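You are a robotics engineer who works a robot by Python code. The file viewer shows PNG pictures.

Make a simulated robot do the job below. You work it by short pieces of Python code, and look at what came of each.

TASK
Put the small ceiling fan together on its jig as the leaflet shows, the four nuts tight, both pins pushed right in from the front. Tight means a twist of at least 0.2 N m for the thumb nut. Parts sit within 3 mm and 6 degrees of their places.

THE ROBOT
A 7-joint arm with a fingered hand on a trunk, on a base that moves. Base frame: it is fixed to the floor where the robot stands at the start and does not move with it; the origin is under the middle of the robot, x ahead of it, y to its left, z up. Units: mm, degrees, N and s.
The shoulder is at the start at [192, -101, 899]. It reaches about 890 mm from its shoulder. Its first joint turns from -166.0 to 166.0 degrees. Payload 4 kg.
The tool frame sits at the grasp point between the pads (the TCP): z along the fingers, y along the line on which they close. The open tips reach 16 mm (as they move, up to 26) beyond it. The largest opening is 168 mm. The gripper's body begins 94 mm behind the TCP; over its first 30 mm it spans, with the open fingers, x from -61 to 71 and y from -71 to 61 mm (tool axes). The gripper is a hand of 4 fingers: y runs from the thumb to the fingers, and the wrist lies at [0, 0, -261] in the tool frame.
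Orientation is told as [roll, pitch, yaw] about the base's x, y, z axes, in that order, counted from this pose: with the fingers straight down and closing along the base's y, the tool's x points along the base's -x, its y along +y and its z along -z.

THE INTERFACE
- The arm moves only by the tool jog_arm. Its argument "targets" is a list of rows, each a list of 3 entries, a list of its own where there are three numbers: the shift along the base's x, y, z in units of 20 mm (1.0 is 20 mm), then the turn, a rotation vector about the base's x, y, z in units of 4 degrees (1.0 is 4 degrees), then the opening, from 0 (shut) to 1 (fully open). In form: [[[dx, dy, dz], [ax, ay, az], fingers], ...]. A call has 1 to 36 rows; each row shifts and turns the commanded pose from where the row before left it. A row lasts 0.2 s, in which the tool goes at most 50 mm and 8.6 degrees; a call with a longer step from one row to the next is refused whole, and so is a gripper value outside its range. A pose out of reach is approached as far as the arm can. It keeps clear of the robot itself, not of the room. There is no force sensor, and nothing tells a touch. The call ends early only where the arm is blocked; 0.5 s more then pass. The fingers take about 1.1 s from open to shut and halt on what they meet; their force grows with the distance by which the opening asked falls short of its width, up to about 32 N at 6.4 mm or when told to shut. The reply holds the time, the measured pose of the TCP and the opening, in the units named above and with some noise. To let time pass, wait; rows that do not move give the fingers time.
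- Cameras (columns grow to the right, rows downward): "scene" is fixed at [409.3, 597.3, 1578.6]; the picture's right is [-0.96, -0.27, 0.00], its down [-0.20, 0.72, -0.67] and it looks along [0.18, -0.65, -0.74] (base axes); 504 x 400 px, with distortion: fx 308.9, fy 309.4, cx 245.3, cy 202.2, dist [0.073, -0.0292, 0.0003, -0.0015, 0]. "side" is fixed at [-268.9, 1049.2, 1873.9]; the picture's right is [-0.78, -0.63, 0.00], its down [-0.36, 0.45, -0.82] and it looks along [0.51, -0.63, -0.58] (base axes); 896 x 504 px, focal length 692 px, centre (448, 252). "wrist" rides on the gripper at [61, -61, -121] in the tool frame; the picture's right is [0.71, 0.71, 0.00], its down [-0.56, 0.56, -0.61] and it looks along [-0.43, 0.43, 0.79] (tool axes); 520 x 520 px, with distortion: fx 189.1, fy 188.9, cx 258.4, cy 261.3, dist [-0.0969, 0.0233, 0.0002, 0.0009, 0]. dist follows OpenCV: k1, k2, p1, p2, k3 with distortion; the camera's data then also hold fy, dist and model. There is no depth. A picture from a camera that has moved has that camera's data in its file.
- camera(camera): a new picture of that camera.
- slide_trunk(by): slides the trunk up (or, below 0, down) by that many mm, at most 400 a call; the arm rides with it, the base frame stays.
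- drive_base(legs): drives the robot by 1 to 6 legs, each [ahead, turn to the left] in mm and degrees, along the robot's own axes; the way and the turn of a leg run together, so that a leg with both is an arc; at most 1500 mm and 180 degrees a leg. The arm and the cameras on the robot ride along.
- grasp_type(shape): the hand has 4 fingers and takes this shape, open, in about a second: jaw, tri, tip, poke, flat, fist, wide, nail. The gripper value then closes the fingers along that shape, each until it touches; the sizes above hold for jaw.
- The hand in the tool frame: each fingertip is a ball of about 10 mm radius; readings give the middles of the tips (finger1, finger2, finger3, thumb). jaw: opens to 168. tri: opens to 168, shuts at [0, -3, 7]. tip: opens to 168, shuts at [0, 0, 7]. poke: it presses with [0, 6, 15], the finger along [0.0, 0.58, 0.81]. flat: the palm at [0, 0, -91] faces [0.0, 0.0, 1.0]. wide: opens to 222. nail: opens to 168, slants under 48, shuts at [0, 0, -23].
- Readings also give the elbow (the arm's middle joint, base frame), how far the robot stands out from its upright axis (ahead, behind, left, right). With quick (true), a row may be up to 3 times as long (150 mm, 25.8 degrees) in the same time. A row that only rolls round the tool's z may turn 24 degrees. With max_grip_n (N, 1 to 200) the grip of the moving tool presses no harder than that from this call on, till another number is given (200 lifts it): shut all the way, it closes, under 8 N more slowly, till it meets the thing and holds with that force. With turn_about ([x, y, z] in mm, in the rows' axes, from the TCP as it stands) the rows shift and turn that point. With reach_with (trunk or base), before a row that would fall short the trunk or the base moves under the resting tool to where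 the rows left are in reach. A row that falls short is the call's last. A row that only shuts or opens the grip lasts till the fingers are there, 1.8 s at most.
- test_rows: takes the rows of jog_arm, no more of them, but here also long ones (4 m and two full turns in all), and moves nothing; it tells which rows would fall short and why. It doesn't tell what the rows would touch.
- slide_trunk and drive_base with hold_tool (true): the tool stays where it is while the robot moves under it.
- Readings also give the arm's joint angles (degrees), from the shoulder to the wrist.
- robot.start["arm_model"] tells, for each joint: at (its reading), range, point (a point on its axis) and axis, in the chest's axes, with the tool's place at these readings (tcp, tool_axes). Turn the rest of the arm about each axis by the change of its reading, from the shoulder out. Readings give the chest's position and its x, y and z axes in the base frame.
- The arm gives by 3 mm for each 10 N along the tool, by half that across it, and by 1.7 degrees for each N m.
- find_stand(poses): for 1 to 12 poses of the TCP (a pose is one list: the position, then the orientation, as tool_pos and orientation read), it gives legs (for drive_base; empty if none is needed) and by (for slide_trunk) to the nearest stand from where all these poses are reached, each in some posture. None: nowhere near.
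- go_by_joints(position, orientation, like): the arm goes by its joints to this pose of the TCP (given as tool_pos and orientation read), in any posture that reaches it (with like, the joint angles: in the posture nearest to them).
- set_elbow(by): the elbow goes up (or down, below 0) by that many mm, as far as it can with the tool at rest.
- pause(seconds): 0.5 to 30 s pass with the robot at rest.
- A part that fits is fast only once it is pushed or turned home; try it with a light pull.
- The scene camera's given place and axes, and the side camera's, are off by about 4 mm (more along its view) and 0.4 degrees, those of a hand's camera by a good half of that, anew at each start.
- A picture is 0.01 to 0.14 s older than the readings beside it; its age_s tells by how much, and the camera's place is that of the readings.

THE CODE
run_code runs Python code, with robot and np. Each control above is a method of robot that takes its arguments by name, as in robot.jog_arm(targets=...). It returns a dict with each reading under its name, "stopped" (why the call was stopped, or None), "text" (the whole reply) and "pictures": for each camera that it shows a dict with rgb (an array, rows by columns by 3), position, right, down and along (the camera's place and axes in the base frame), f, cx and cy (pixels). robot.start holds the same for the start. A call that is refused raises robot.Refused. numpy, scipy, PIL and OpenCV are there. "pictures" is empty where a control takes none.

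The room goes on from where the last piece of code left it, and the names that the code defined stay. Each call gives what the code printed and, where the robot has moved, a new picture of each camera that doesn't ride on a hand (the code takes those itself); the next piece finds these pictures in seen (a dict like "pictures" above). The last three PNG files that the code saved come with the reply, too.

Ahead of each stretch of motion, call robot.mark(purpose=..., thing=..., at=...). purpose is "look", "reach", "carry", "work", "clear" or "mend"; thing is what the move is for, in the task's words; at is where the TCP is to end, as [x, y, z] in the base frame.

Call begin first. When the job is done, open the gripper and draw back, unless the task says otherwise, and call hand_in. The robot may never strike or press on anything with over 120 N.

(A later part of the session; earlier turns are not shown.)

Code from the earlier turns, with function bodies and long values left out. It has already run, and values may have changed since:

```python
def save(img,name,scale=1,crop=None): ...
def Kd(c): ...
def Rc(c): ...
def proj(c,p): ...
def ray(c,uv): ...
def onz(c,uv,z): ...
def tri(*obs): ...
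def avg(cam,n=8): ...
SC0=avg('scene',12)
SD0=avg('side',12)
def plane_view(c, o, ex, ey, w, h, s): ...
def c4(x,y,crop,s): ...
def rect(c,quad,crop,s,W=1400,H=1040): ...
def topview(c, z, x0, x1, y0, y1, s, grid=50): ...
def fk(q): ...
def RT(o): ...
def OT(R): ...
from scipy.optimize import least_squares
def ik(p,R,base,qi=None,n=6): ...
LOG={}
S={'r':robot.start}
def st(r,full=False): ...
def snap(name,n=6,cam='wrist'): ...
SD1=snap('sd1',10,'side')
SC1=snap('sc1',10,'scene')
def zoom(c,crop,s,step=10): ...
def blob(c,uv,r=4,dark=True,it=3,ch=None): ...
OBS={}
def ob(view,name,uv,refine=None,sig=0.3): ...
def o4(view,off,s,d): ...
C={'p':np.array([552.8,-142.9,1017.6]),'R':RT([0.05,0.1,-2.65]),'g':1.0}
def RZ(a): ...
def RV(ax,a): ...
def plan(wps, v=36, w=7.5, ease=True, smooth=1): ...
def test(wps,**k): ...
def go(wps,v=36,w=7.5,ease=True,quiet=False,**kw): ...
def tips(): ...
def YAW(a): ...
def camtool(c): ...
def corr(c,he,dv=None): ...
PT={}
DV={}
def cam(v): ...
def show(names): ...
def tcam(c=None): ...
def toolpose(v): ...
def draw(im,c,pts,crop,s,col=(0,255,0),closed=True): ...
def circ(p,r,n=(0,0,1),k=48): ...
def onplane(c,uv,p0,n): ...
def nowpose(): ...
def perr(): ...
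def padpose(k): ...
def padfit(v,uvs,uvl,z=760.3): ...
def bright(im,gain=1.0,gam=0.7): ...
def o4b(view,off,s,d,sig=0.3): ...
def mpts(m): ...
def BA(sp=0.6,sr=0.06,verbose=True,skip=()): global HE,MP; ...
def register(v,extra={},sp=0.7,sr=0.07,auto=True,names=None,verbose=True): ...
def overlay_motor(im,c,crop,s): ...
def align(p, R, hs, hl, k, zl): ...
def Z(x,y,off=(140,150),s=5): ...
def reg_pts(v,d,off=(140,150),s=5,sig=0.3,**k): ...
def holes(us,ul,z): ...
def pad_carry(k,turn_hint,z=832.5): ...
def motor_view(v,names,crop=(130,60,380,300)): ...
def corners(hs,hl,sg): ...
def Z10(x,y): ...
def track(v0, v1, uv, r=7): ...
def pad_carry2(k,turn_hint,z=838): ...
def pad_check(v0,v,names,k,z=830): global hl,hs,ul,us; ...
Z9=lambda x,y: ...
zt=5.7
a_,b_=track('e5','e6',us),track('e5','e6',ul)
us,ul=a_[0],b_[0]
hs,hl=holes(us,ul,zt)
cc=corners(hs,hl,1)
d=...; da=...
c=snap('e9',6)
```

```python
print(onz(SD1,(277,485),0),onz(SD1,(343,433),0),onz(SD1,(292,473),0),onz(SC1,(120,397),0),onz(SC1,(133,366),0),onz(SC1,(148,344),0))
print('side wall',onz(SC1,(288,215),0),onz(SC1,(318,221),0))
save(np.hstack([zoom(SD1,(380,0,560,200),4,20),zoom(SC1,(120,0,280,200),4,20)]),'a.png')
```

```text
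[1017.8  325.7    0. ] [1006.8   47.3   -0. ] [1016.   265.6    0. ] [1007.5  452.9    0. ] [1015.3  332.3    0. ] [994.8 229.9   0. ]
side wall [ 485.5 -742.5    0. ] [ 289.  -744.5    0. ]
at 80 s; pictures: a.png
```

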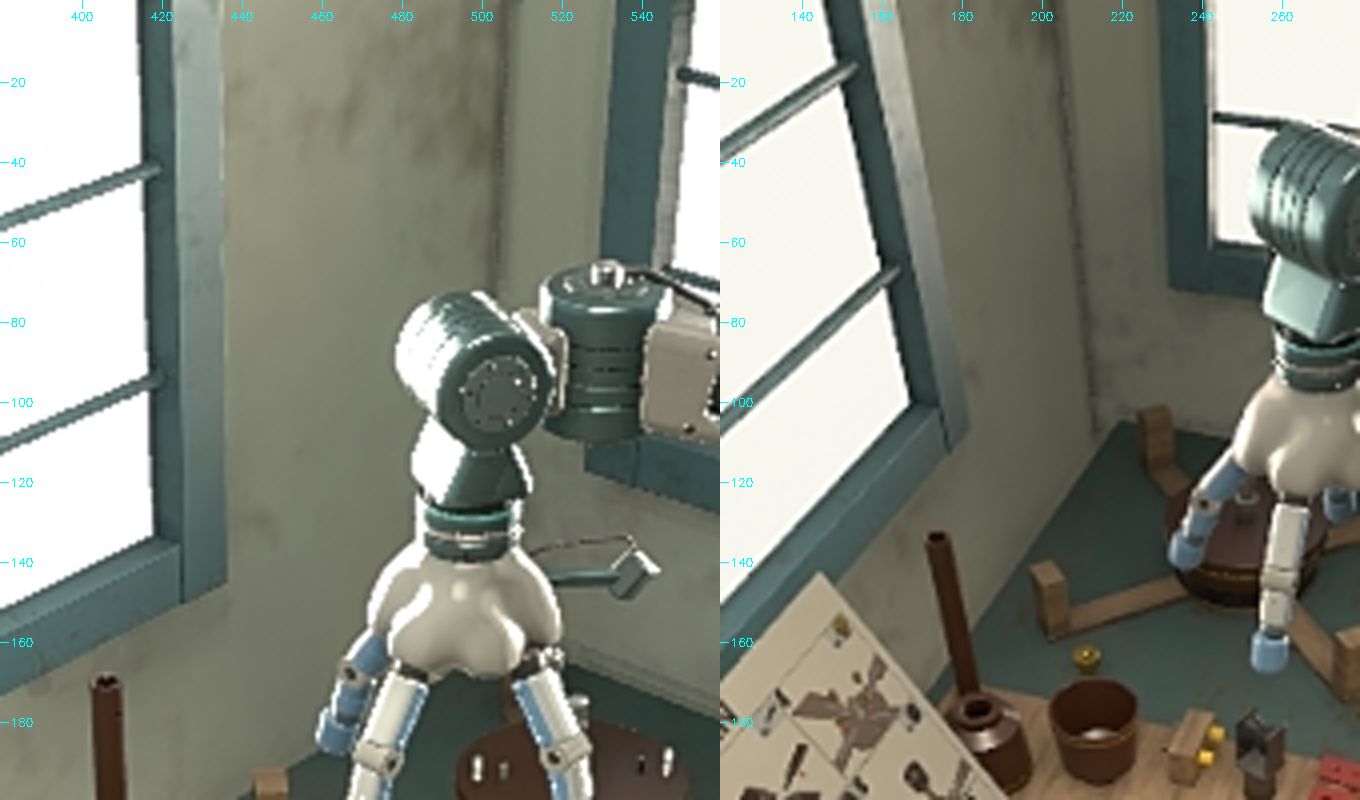

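```python
A=(370,150); B=(160,90)
def fixcam(c,obs):
    X=np.array([PT[n] for n in obs]); U=np.array(list(obs.values()))
    s=least_squares(lambda d: np.r_[d[:3]/5,d[3:]/0.4,((proj(corr(c,np.zeros(6),d),X)-U)/0.4).ravel()],np.zeros(6),loss='soft_l1')
    print(np.round(s.x,2).tolist(),np.round(np.abs(s.fun[6:]).max()*.4,2)); return s.x
o8=lambda x,y: c4(x,y,(440,170),8)
DSD=fixcam(SD0,{'nutA':c4(812,310,A,4),'nutB':c4(789,346,A,4),'nutC':c4(325,294,A,4),'sNR':o8(856,141),'sFL':o8(476,158),'nutD':o8(761,719),'p1l':o8(573,826),'p1s':o8(616,851),'p4s':o8(416,1011),'b1l':c4(394,667,A,4),'can':c4(733,297,(220,150),4),'pinL':c4(398,433,A,4)})
DSC=fixcam(SC0,{'nutA':c4(1055,441,B,8),'nutB':c4(1060,503,B,8),'nutC':c4(414,589,B,8),'nutD':c4(987,698,B,8),'sNR':c4(851,245,B,8),'spin':c4(733,208,B,8),'can':c4(195,697,B,8),'pinL':c4(652,794,B,8),'b1l':c4(933,628,(30,80),4),'b2l':c4(890,757,(30,80),4)})
def fx(c): return corr(c,np.zeros(6),DSD if c['rgb'].shape[1]>600 else DSC)
sd,sc=fx(SD1),fx(SC1)
print('frame corner',tri((sd,(436,144.5)),(sc,(182,106.5))),tri((sd,(424.5,150)),(sc,(177,112.5))))
print('frame2',tri((sd,(525,117)),(sc,(231.5,72))))
print('floor',onz(sd,(277,485),0),onz(sd,(343,433),0),onz(sc,(120,397),0),onz(sc,(133,366),0))
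print('rod',tri((sd,c4(146,80,A,4)),(sc,c4(115,354,B,8))),'cup',tri((sd,c4(272,326,A,4)),(sc,c4(428,697,B,8))))
print('table corner',onz(sc,c4(484,122,B,8),741.5),onz(sc,c4(1219,243,B,8),741.5),onz(sc,c4(170,925,(30,80),4),741.5))
# room corner: vertical line seen by both cameras
a1=ray(sd,(504,60))[0][:2]; a2=ray(sc,(209,60))[0][:2]
t_=np.linalg.solve(np.array([a1,-a2]).T,(sc['position']-sd['position'])[:2]); print('corner',sd['position'][:2]+t_[0]*a1)
```

```text
[1.95, -3.54, -1.83, 0.25, 0.09, -0.09] 0.94
[0.78, -6.15, -0.31, -0.05, -0.07, 0.31] 0.34
frame corner (array([ 942.7, -390.8,  930.3]), [1.3, 1.3]) (array([ 935. , -329.8,  940.1]), [0.1, 0.1])
frame2 (array([ 846.3, -725.2,  927.2]), [2.1, 2.1])
floor [1011.1  330.8    0. ] [998.8  54.1   0. ] [1011.   448.4    0. ] [1019.5  327.8    0. ]
rod (array([ 881.8, -189.8,  952.4]), [0.5, 0.5]) cup (array([ 736.4, -147.2,  831.4]), [1.4, 1.4])
table corner [ 919.3 -742.3  741.5] [ 453.8 -732.3  741.5] [961.2 372.2 741.5]
corner [ 968.7 -770.1]
at 80 s; pictures: none, as the robot has not moved
```

```python
go([dict(d=[0,0,20],v=15),dict(d=[0,0,68])],quiet=True)
robot.mark(purpose='mend',thing='red pad',at=[915,-428,762])
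st(robot.grasp_type(shape='jaw'),True); C['g']=1.0
def TILT(yaw,az,th): return RV([-np.sin(np.radians(az)),np.cos(np.radians(az)),0],th)@YAW(yaw)
Rd=TILT(-27,198,14); MID=np.array([5,-5,7.])
pcx=np.array([915.3,-428.6,744.3])
tg=pcx+[0,0,10+25]-Rd@MID; print(tg)
wp=[dict(p=[760,-445,915],g=60,R=TILT(-10,198,7),n=4),dict(p=[870,-438,880],g=4,R=Rd,n=4),dict(p=tg,v=24),dict(n=1)]
test(wp)
go(wp,max_grip_n=5); tips()
c=snap('f1',8); save(bright(zoom(c,(130,100,390,360),4,10)),'a.png')
```

```text
t 82.7 pos [646.8, -445.2, 915.0] ori [0.0, 0.2, 9.1] w 167.8 q [67.0, -55.3, 11.6, 95.3, 0.2, 73.2, -113.8] stopped None
tips [[94.7, 0.1, 6.1], [-0.4, 91.8, 6.9], [-94.6, -0.2, 6.0], [-0.2, -94.0, 6.7]] base [168.5, -192.3, -2.7] chest [168.3, -193.5, 974.3]
[ 920.2 -427.   787.8]
15 every row is in reach
fingertips at the last pose, as now bent (base frame): [[839.0, -381.0, 765.0], [962.0, -342.0, 796.0], [1003.0, -468.0, 797.0], [881.0, -506.0, 764.0]]
t 86.1 pos [918.8, -425.8, 787.0] ori [9.9, -10.0, -27.7] err [-1.4  1.2 -0.8] [-0.2 -0.1  0.1] w 3.1 q [37.6, -22.0, 57.3, 48.9, -17.3, 61.2, -65.2] cz 973.2
tips [[12.6, -0.2, 7.2], [0.0, 12.4, 6.2], [-12.7, -0.6, 7.1], [-0.1, -11.9, 6.5]]
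at 86 s; pictures: scene, side, a.png
```

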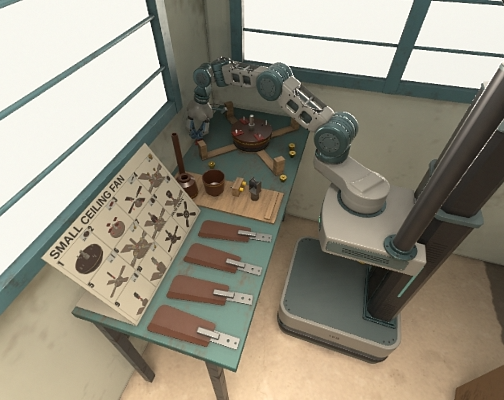

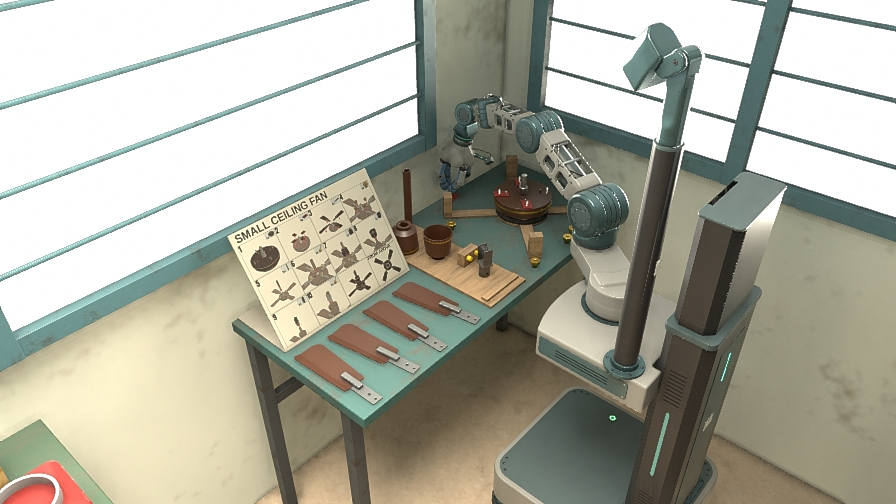

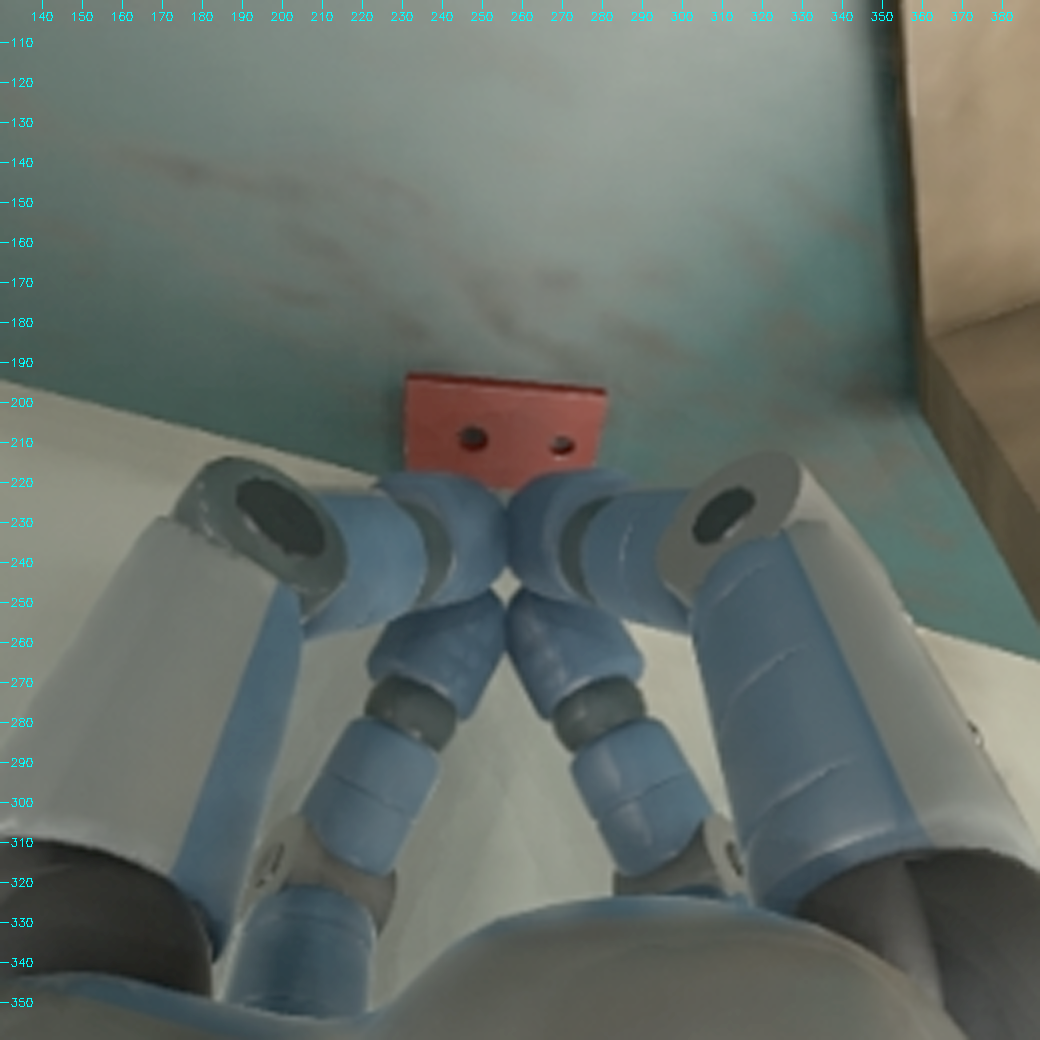

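```python
o4b('f1',(130,100),4,{'xs':(561,445),'xl':(473,437)},0.3)
for n in ('xs','xl'): print(n,*tri(*[(cam(v),uv) for v,(uv,s) in OBS[n].items()]))
pcx,pax,dd=padfit('f1',Z(561,445,(130,100),4),Z(473,437,(130,100),4),744.3); print(pcx,pax,dd)
p,R=toolpose('f1'); print(p)
MID=np.array([6.2,-6.2,6.8])
d=pcx+[0,0,10-1.5]-(p+R@MID); print(d)
go([dict(d=[d[0],d[1],d[2]+7],v=10),dict(d=[0,0,-7],v=3),dict(n=1)],ease=False); tips()
c=snap('f2',6); save(bright(zoom(c,(180,160,340,300),6,10)),'a.png')
go([dict(d=[-12,-3,0],v=4)],ease=False); tips()
c=snap('f3',6); save(bright(zoom(c,(180,160,340,300),6,10)),'b.png')
```

```text
xs [ 908.9 -416.4  746.5] [0.7, 1.2, 0.6, 1.3]
xl [ 913.  -435.9  747.1] [1.1, 1.2, 1.1, 1.8]
[ 911.5 -429.2  744.3] -78.28381963201232 19.883415883040538
[ 917.3 -427.2  787.6]
[  0.8   0.1 -26.1]
t 87.8 pos [922.1, -425.9, 763.8] ori [9.9, -10.0, -27.7] err [1.1 1.  2.1] [-0.2 -0.1  0.1] w 4.1 q [37.6, -22.5, 59.5, 49.7, -15.6, 58.3, -66.6] cz 973.2
tips [[11.7, -0.6, 6.0], [0.0, 12.4, 6.2], [-12.7, -0.6, 7.1], [-0.1, -11.9, 6.5]]
t 89.0 pos [910.1, -428.5, 765.2] ori [10.2, -10.2, -27.7] err [1.1 1.4 3.5] [ 0.  -0.4  0.2] w 3.8 q [40.4, -25.6, 56.6, 55.1, -14.5, 55.7, -67.7] cz 973.2
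tips [[11.5, -0.1, 7.4], [0.0, 12.4, 6.2], [-12.7, -0.6, 7.1], [-0.1, -11.9, 6.5]]
at 89 s; pictures: scene, side, a.png, b.png
```

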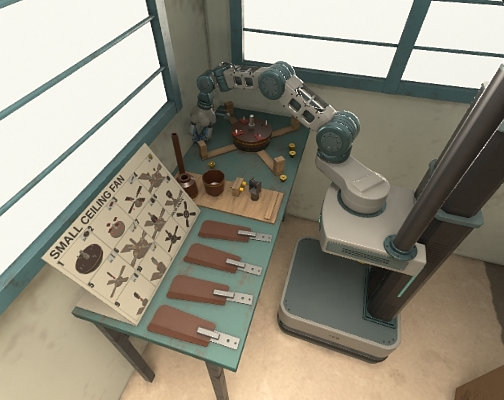

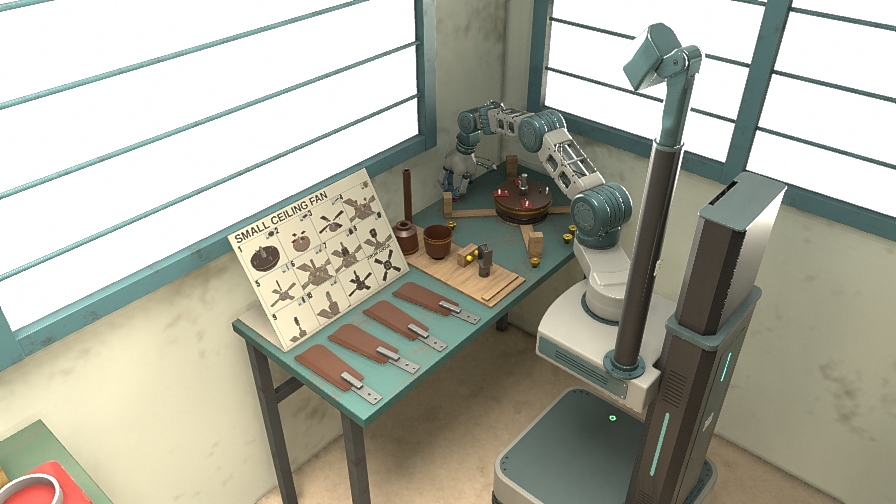

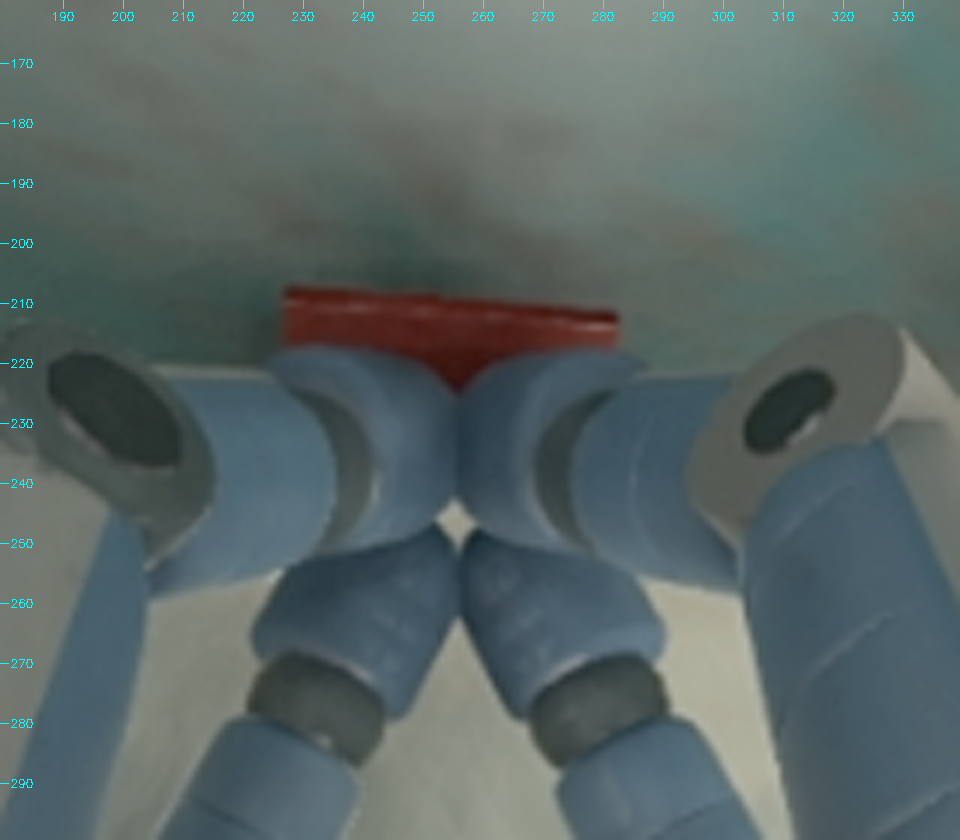

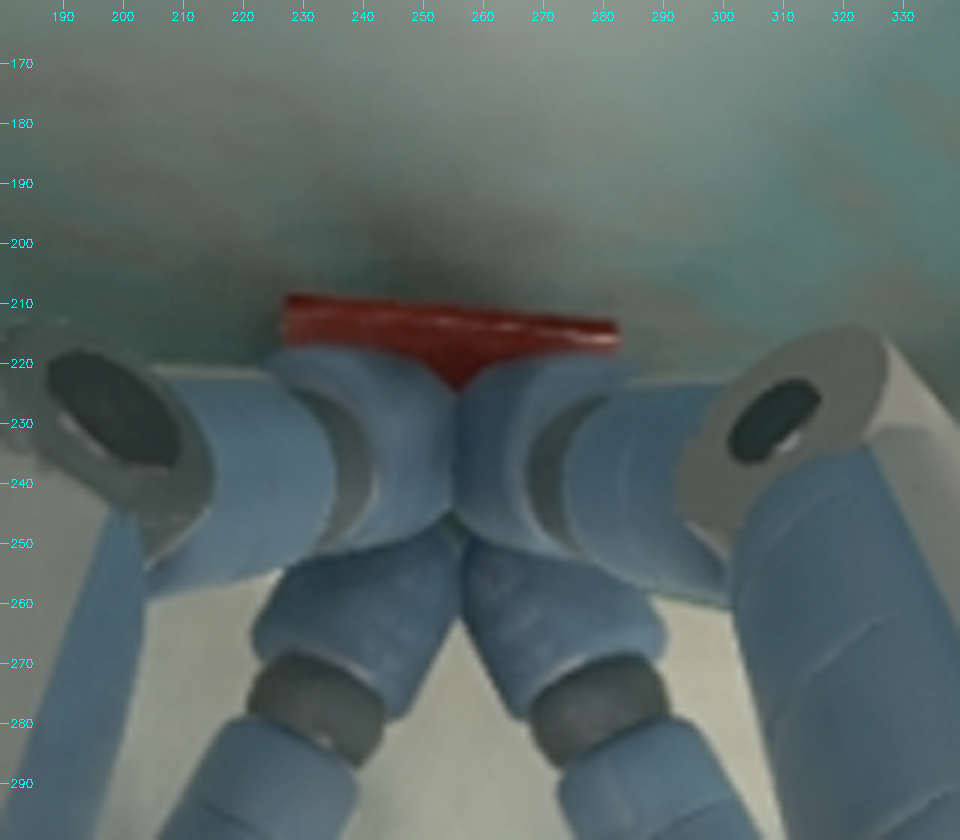

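```python
R2=RZ(-37)@C['R']
d=np.array([868-899.5,-478+432,0.6])+(C['R']@MID-R2@MID)
go([dict(d=d,turn=-37,v=8,w=5)]); tips()
go([dict(d=[0,0,10],v=6),dict(d=[0,0,45],v=22)]); 
c=snap('f4',8); save(bright(zoom(c,(130,100,390,360),4,10)),'a.png')
```

```text
t 91.3 pos [876.2, -476.7, 764.8] ori [10.4, -9.9, -64.7] err [-1.2  3.5  2.5] [ 0.1 -0.4  0.2] w 3.8 q [42.5, -28.3, 48.9, 68.9, 0.4, 48.0, -43.2] cz 973.2
tips [[12.1, -1.0, 6.7], [0.0, 12.4, 6.2], [-12.7, -0.6, 7.1], [-0.1, -11.9, 6.5]]
t 92.7 pos [874.8, -476.8, 816.6] ori [10.2, -9.9, -64.8] err [-2.6  3.4 -0.7] [ 0.  -0.2  0.1] w 4.1 q [41.3, -26.8, 43.9, 66.7, 0.5, 55.2, -43.6] cz 973.2
at 93 s; pictures: scene, side, a.png
```

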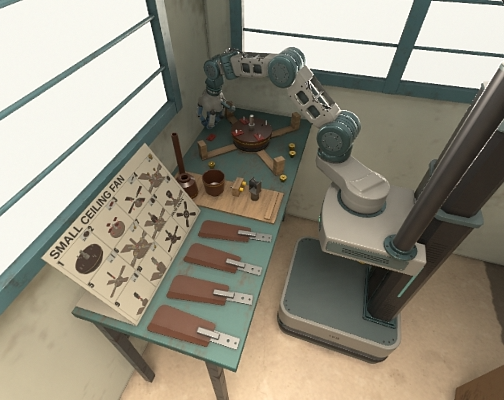

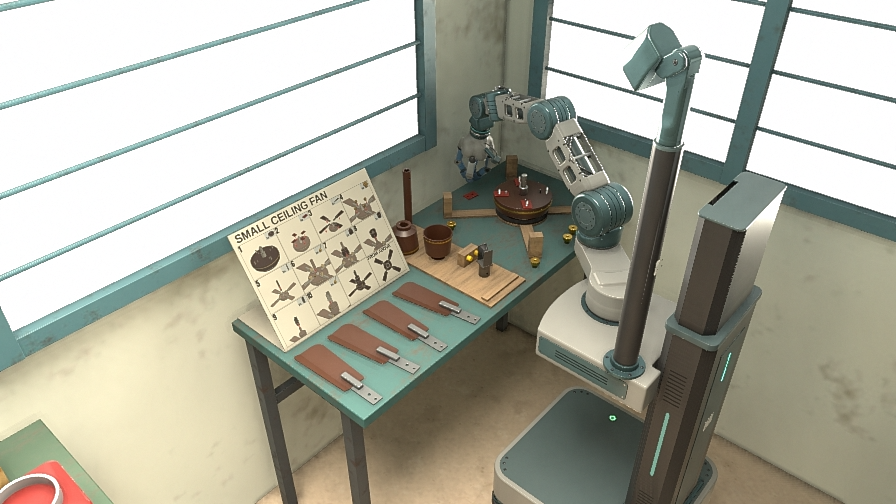

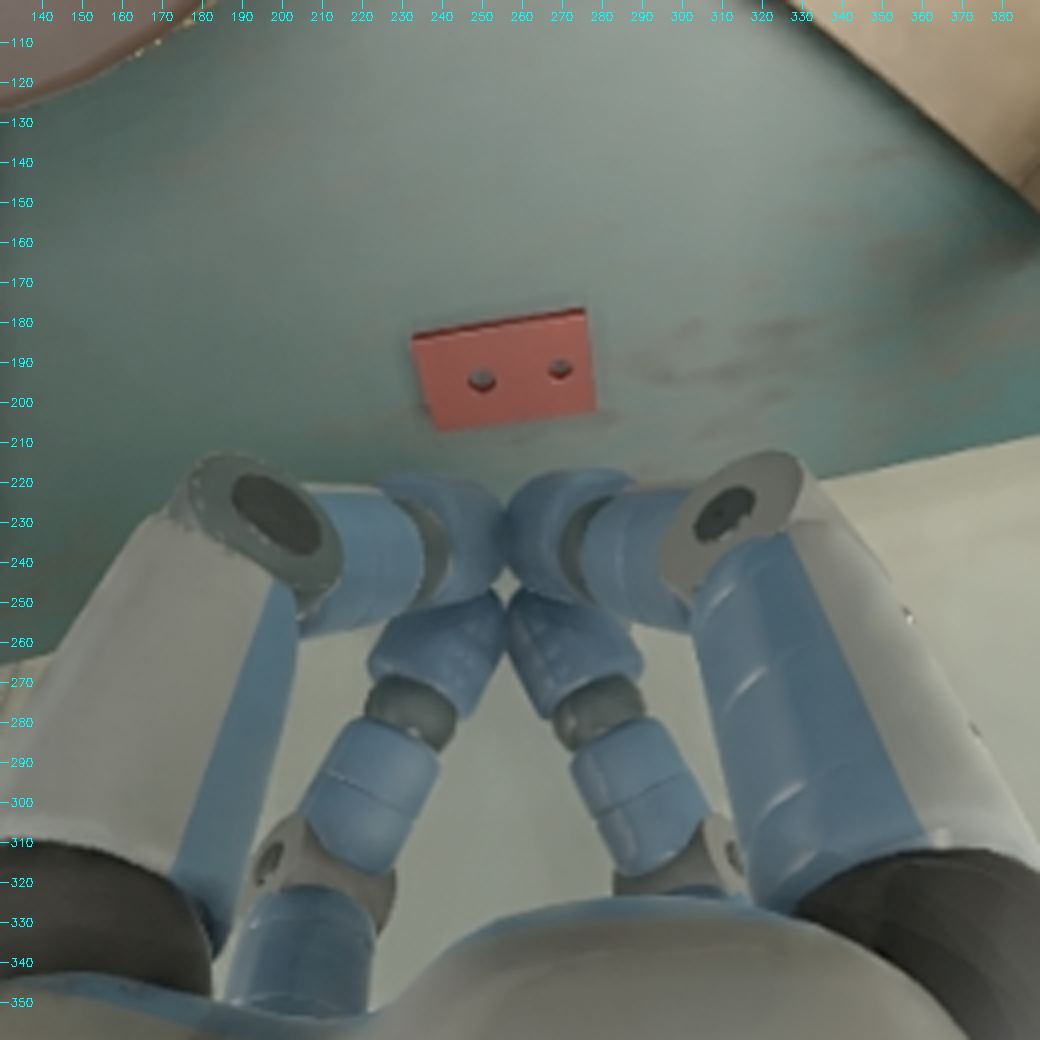

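```python
pcx,pax,dd=padfit('f4',Z(560,368,(130,100),4),Z(482,380,(130,100),4),744.3); print(pcx,pax,dd)
wp=[dict(p=[pcx[0]-2,pcx[1]-2,862],R=YAW(pax))]
test(wp+[dict(d=[2,0,-130])])
go(wp)
st(robot.grasp_type(shape='nail'),True); C['g']=1.0
go([dict(g=40,n=1),dict(n=2)],ease=False); tips(); print(S['r']['text'])
c=snap('f5',8); save(bright(zoom(c,(60,100,460,400),3,20)),'a.png')
c=snap('sd7',8,'side'); save(bright(zoom(c,(410,90,550,220),8)),'b.png')
```

```text
[ 871.6 -475.5  744.3] -99.07265032105968 19.858692579804554
10 every row is in reach
fingertips at the last pose, as now bent (base frame): [[873.0, -462.0, 724.0], [884.0, -477.0, 724.0], [869.0, -488.0, 724.0], [859.0, -473.0, 724.0]]
t 94.7 pos [869.6, -473.7, 863.5] ori [-0.1, -0.3, -99.1] err [0.  3.8 1.5] [-0.3  0.1 -0. ] w 4.1 q [20.0, 1.3, 62.7, 22.8, -2.4, 94.6, -12.4] cz 975.4
t 95.6 pos [869.5, -474.2, 863.5] ori [-0.1, 0.0, -99.1] w 166.6 q [20.1, 1.2, 62.7, 22.8, -2.0, 94.6, -12.8] stopped None
tips [[119.2, 0.2, -9.1], [0.8, 85.1, 10.0], [-119.8, -0.7, -9.2], [0.3, -85.7, 10.7]] base [168.5, -192.3, -2.7] chest [169.3, -193.7, 975.1]
t 98.5 pos [870.1, -473.7, 862.8] ori [-0.1, 0.0, -99.1] err [0.5 3.8 0.8] [ 0.   0.1 -0. ] w 40.5 q [20.1, 1.2, 62.7, 22.8, -2.0, 94.6, -12.8] cz 975.1
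tips [[124.6, 0.4, -13.9], [0.1, 29.8, -23.1], [-123.9, 0.3, -11.9], [0.7, -30.1, -23.7]]
time_s: 98.5
tool_pos: [870.1, -473.7, 862.8]
orientation: [-0.1, 0.0, -99.1]
grip_width: 40.5
shape: nail
fingertips: [[124.6, 0.4, -13.9], [0.1, 29.8, -23.1], [-123.9, 0.3, -11.9], [0.7, -30.1, -23.7]]
joint angles: [20.1, 1.2, 62.7, 22.8, -2.0, 94.6, -12.8]
elbow: [607.4, -358.7, 1065.2]
joints allow a turn about the tool's z of: [190.0, -160.0]
trunk travel left (down, up): [-459.0, 131.0]
robot x, y, heading: [168.5, -192.3, -2.7]
stands out: [810.0, 255.0, 267.0, 386.0]
chest position: [169.3, -193.7, 975.1]
chest axes: [[0.9989, -0.0468, -0.0001], [0.0468, 0.9989, 0.0], [0.0001, 0.0, 1.0]]
at 99 s; pictures: scene, side, a.png, b.png
```

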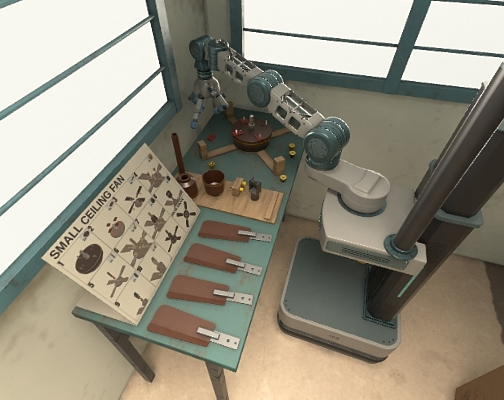

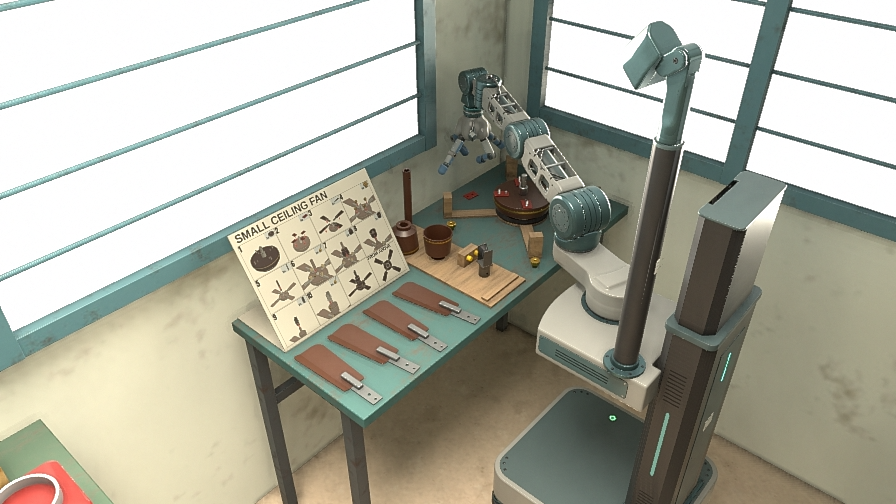

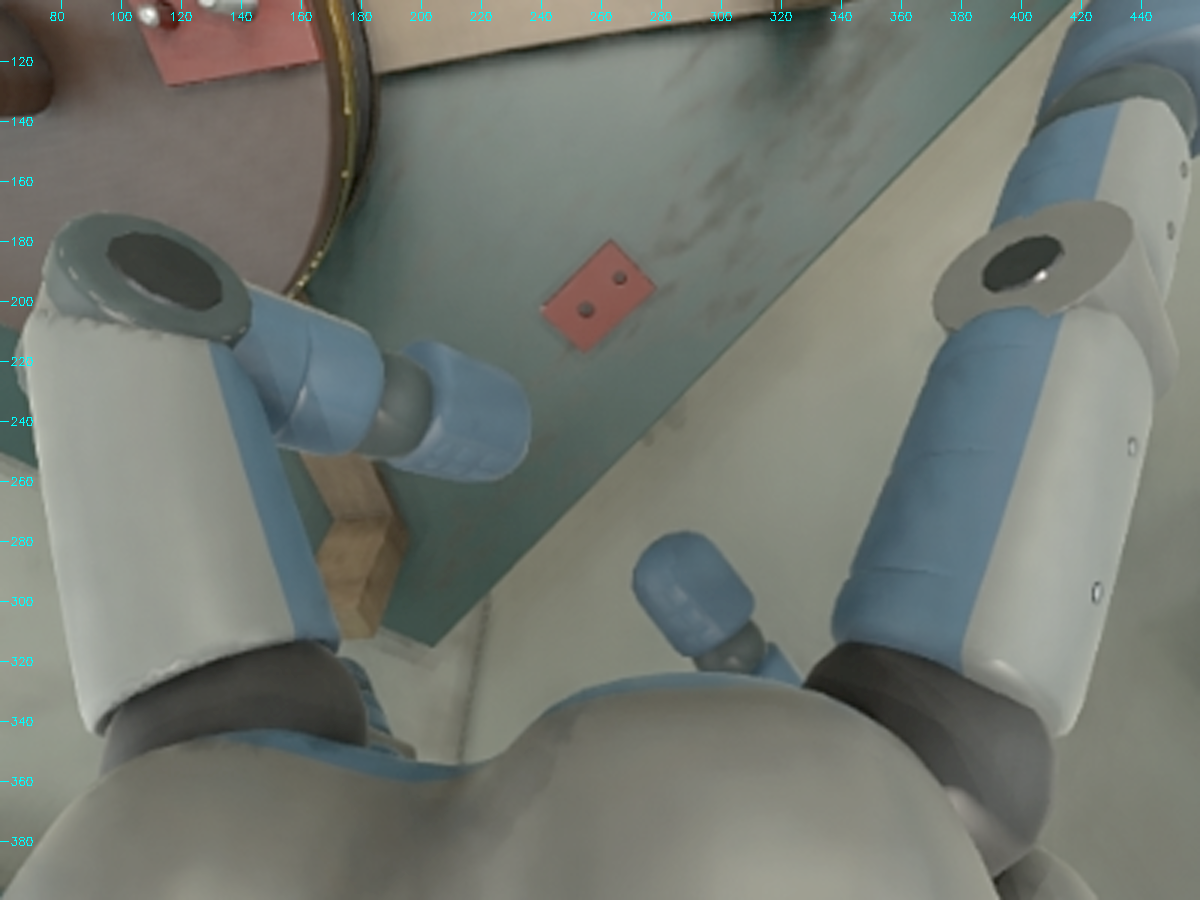

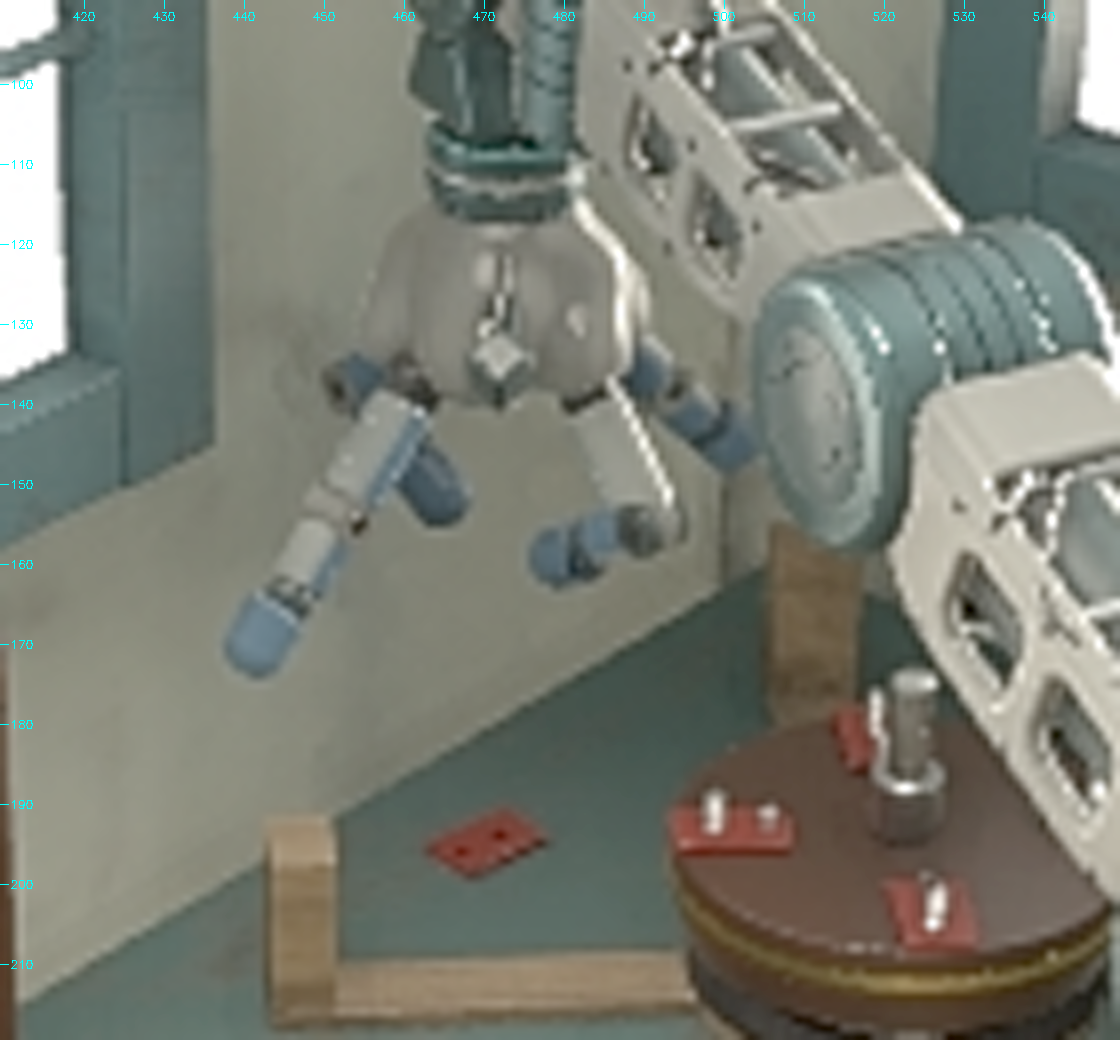

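```python
pcx,pax,dd=padfit('f5',Z(619,278,(60,100),3),Z(586,310,(60,100),3),744.3); print(pcx,pax,dd)
p,R=toolpose('f5'); print(p)
t=tcam(); print('knuckle',onplane(t,Z(165,270,(60,100),3),(9,0,0),(1,0,0)))
pcx=np.array([871.2,-475.5,744.3]); pax=-99.3
tg=np.array([pcx[0]+1,pcx[1],750])
go([dict(d=[tg[0]-p[0],tg[1]-p[1],-40],turn=pax-2.5-OT(R)[2],v=25),dict(d=[0,0,tg[2]-p[2]+40],v=16),dict(n=1)]); tips()
c=snap('f6',8); save(bright(zoom(c,(40,60,480,400),3,20)),'a.png')
c=snap('sd8',8,'side'); save(bright(zoom(c,(410,120,550,230),8)),'b.png')
```

```text
[ 872.8 -476.9  744.3] -98.94247128151737 19.84337438828857
[ 869.1 -476.5  862.8]
knuckle [  9.  -81.6 -52.2]
t 100.7 pos [872.4, -473.6, 748.9] ori [-0.2, -0.1, -101.9] err [-0.2  2.9 -0.3] [-0.1  0.2 -0.1] w 40.4 q [17.9, 3.6, 63.9, 43.1, 0.1, 73.2, -12.3] cz 975.1
tips [[124.6, 0.4, -13.9], [0.1, 29.8, -23.1], [-123.9, 0.3, -11.9], [0.7, -30.1, -23.7]]
at 101 s; pictures: scene, side, a.png, b.png
```

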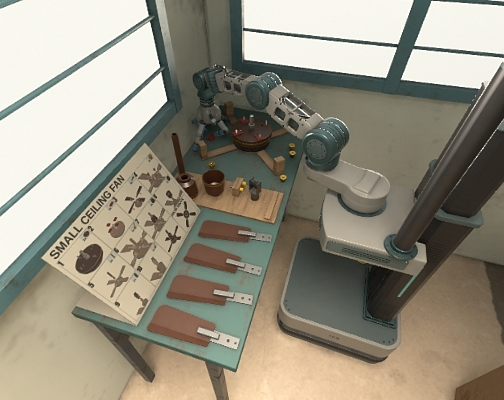

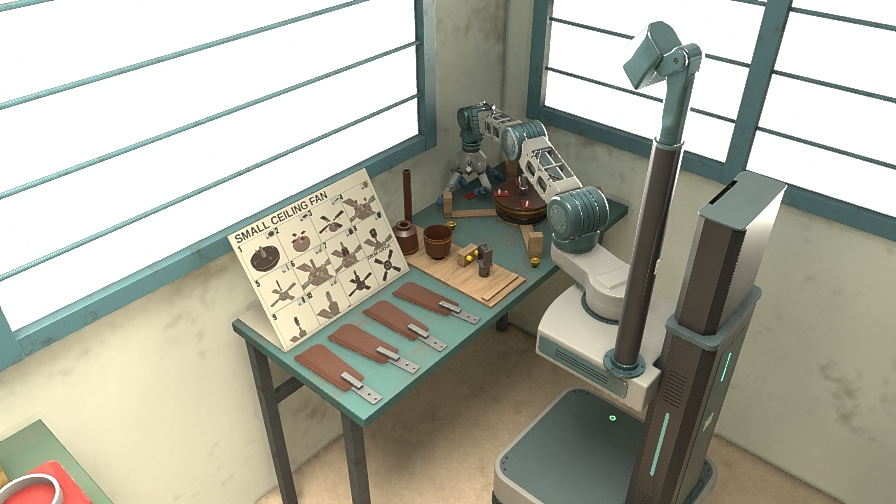

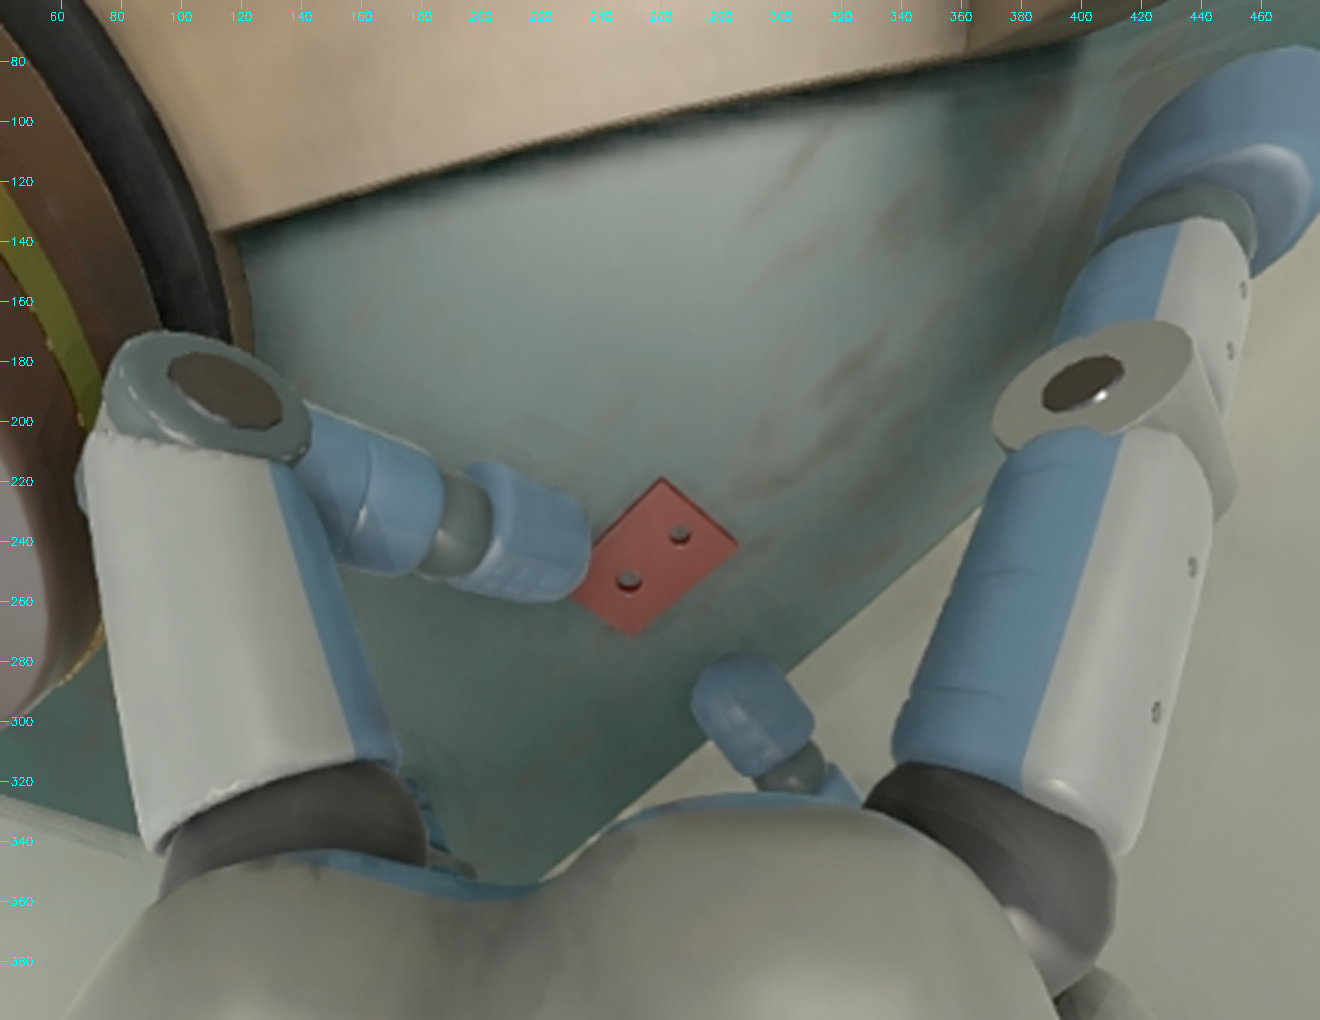

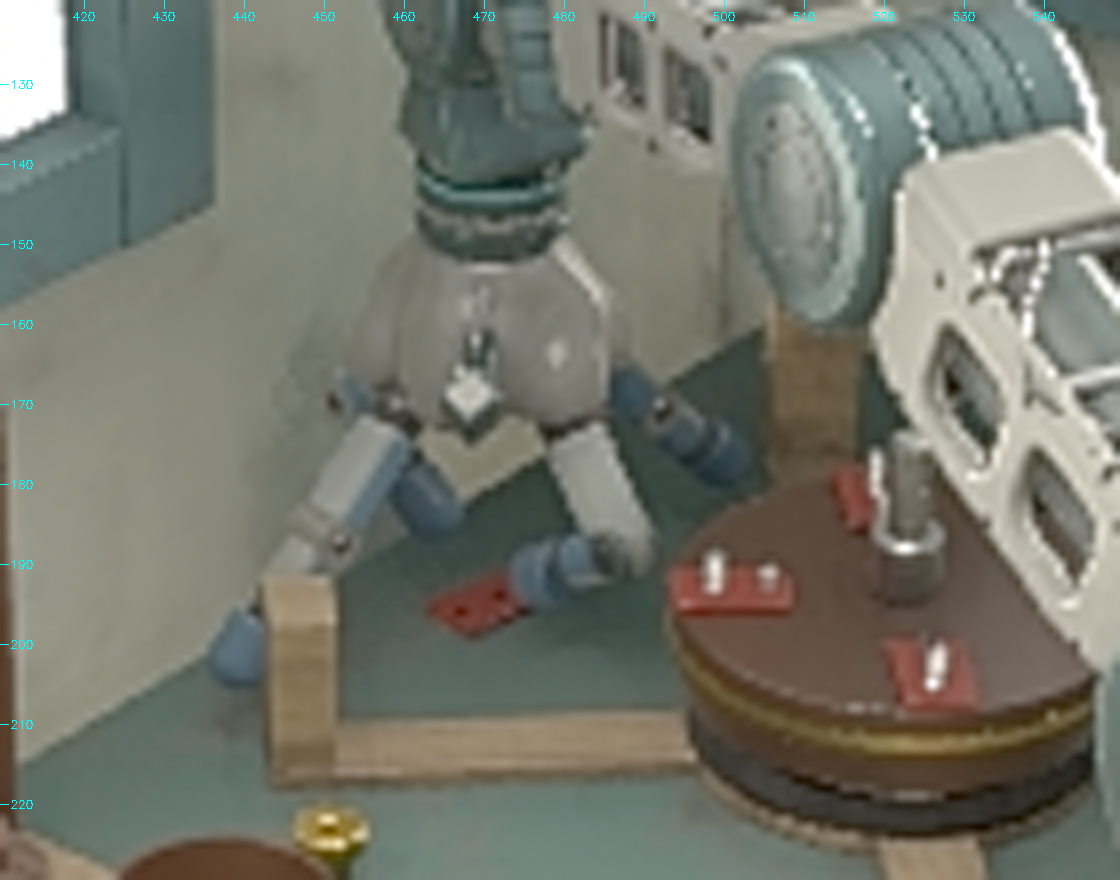

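```python
pcx,pax,dd=padfit('f6',Z(680,535,(40,60),3),Z(628,581,(40,60),3),744.3); print(pcx,pax,dd)
p,R=toolpose('f6'); print(p)
go([dict(d=[pcx[0]-p[0],pcx[1]-p[1],-9],v=5),dict(d=[0,0,-5],v=2.5)],ease=False); tips()
go([dict(d=[0,0,-3],v=1.5)],ease=False); tips(); print(nowpose()[0],C['p'])
```

```text
[ 873.5 -475.3  744.3] -100.38028712859105 20.010832386360388
[ 873.2 -474.   749.1]
t 101.9 pos [872.8, -474.3, 734.8] ori [-0.2, 0.0, -101.9] err [-0.1  3.4 -0.4] [ 0.   0.2 -0.1] w 40.4 q [17.9, 3.6, 65.5, 42.8, 0.0, 71.9, -12.3] cz 975.1
tips [[124.6, 0.4, -13.9], [0.1, 29.8, -23.1], [-125.1, 0.3, -13.0], [0.7, -30.1, -23.7]]
t 102.9 pos [872.6, -474.6, 733.2] ori [-0.1, 0.0, -102.0] err [-0.3  3.1  1. ] [ 0.   0.1 -0.2] w 40.4 q [17.9, 3.7, 65.5, 43.5, -0.1, 71.2, -12.2] cz 977.0
tips [[126.1, -0.4, -15.0], [0.1, 29.8, -23.1], [-125.4, -1.2, -15.0], [0.7, -30.1, -23.7]]
[ 872.3 -475.1  733.3] [ 872.9 -477.7  732.2]
at 103 s; pictures: scene, side
```

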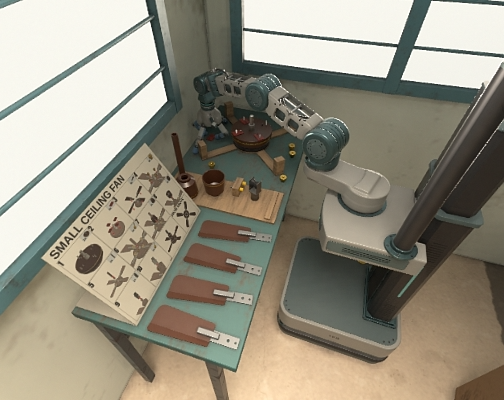

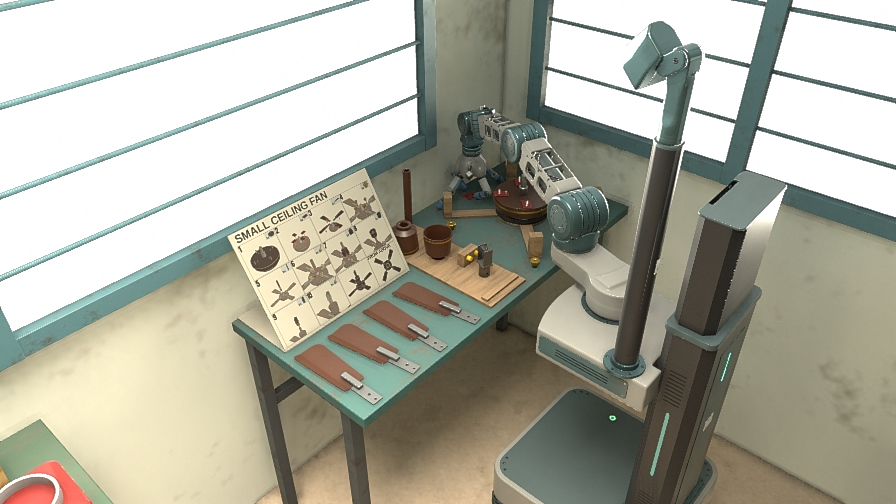

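```python
go([dict(d=[0,0,-4],v=1.5)],ease=False); tips(); print(nowpose()[0],C['p'])
if S['r']['tool_pos'][2]-C['p'][2]<4.5:
    go([dict(d=[0,0,-3.5],v=1.5)],ease=False); tips(); print(nowpose()[0],C['p'])
c=snap('f7',8); save(bright(zoom(c,(180,190,340,340),6,10)),'a.png')
```

```text
t 104.0 pos [872.5, -476.4, 730.9] ori [0.0, 0.0, -102.1] err [-0.4  1.3  2.7] [ 0.   0.  -0.3] w 40.4 q [18.0, 3.7, 65.7, 43.3, 0.0, 71.0, -12.3] cz 977.0
tips [[126.1, -0.4, -15.0], [0.1, 29.8, -23.1], [-126.4, -0.5, -14.8], [0.7, -30.1, -23.7]]
[ 872.6 -476.5  731.5] [ 872.9 -477.7  728.2]
t 105.2 pos [872.4, -476.3, 730.5] ori [0.2, 0.0, -102.0] err [-0.5  1.4  5.8] [-0.  -0.2 -0.2] w 40.4 q [18.0, 3.8, 65.5, 43.8, -0.1, 70.6, -12.3] cz 975.9
tips [[126.1, -0.4, -15.0], [0.1, 29.8, -23.1], [-127.1, 0.1, -14.7], [0.7, -30.1, -23.7]]
[ 871.1 -476.9  732.2] [ 872.9 -477.7  724.7]
at 105 s; pictures: scene, side, a.png
```

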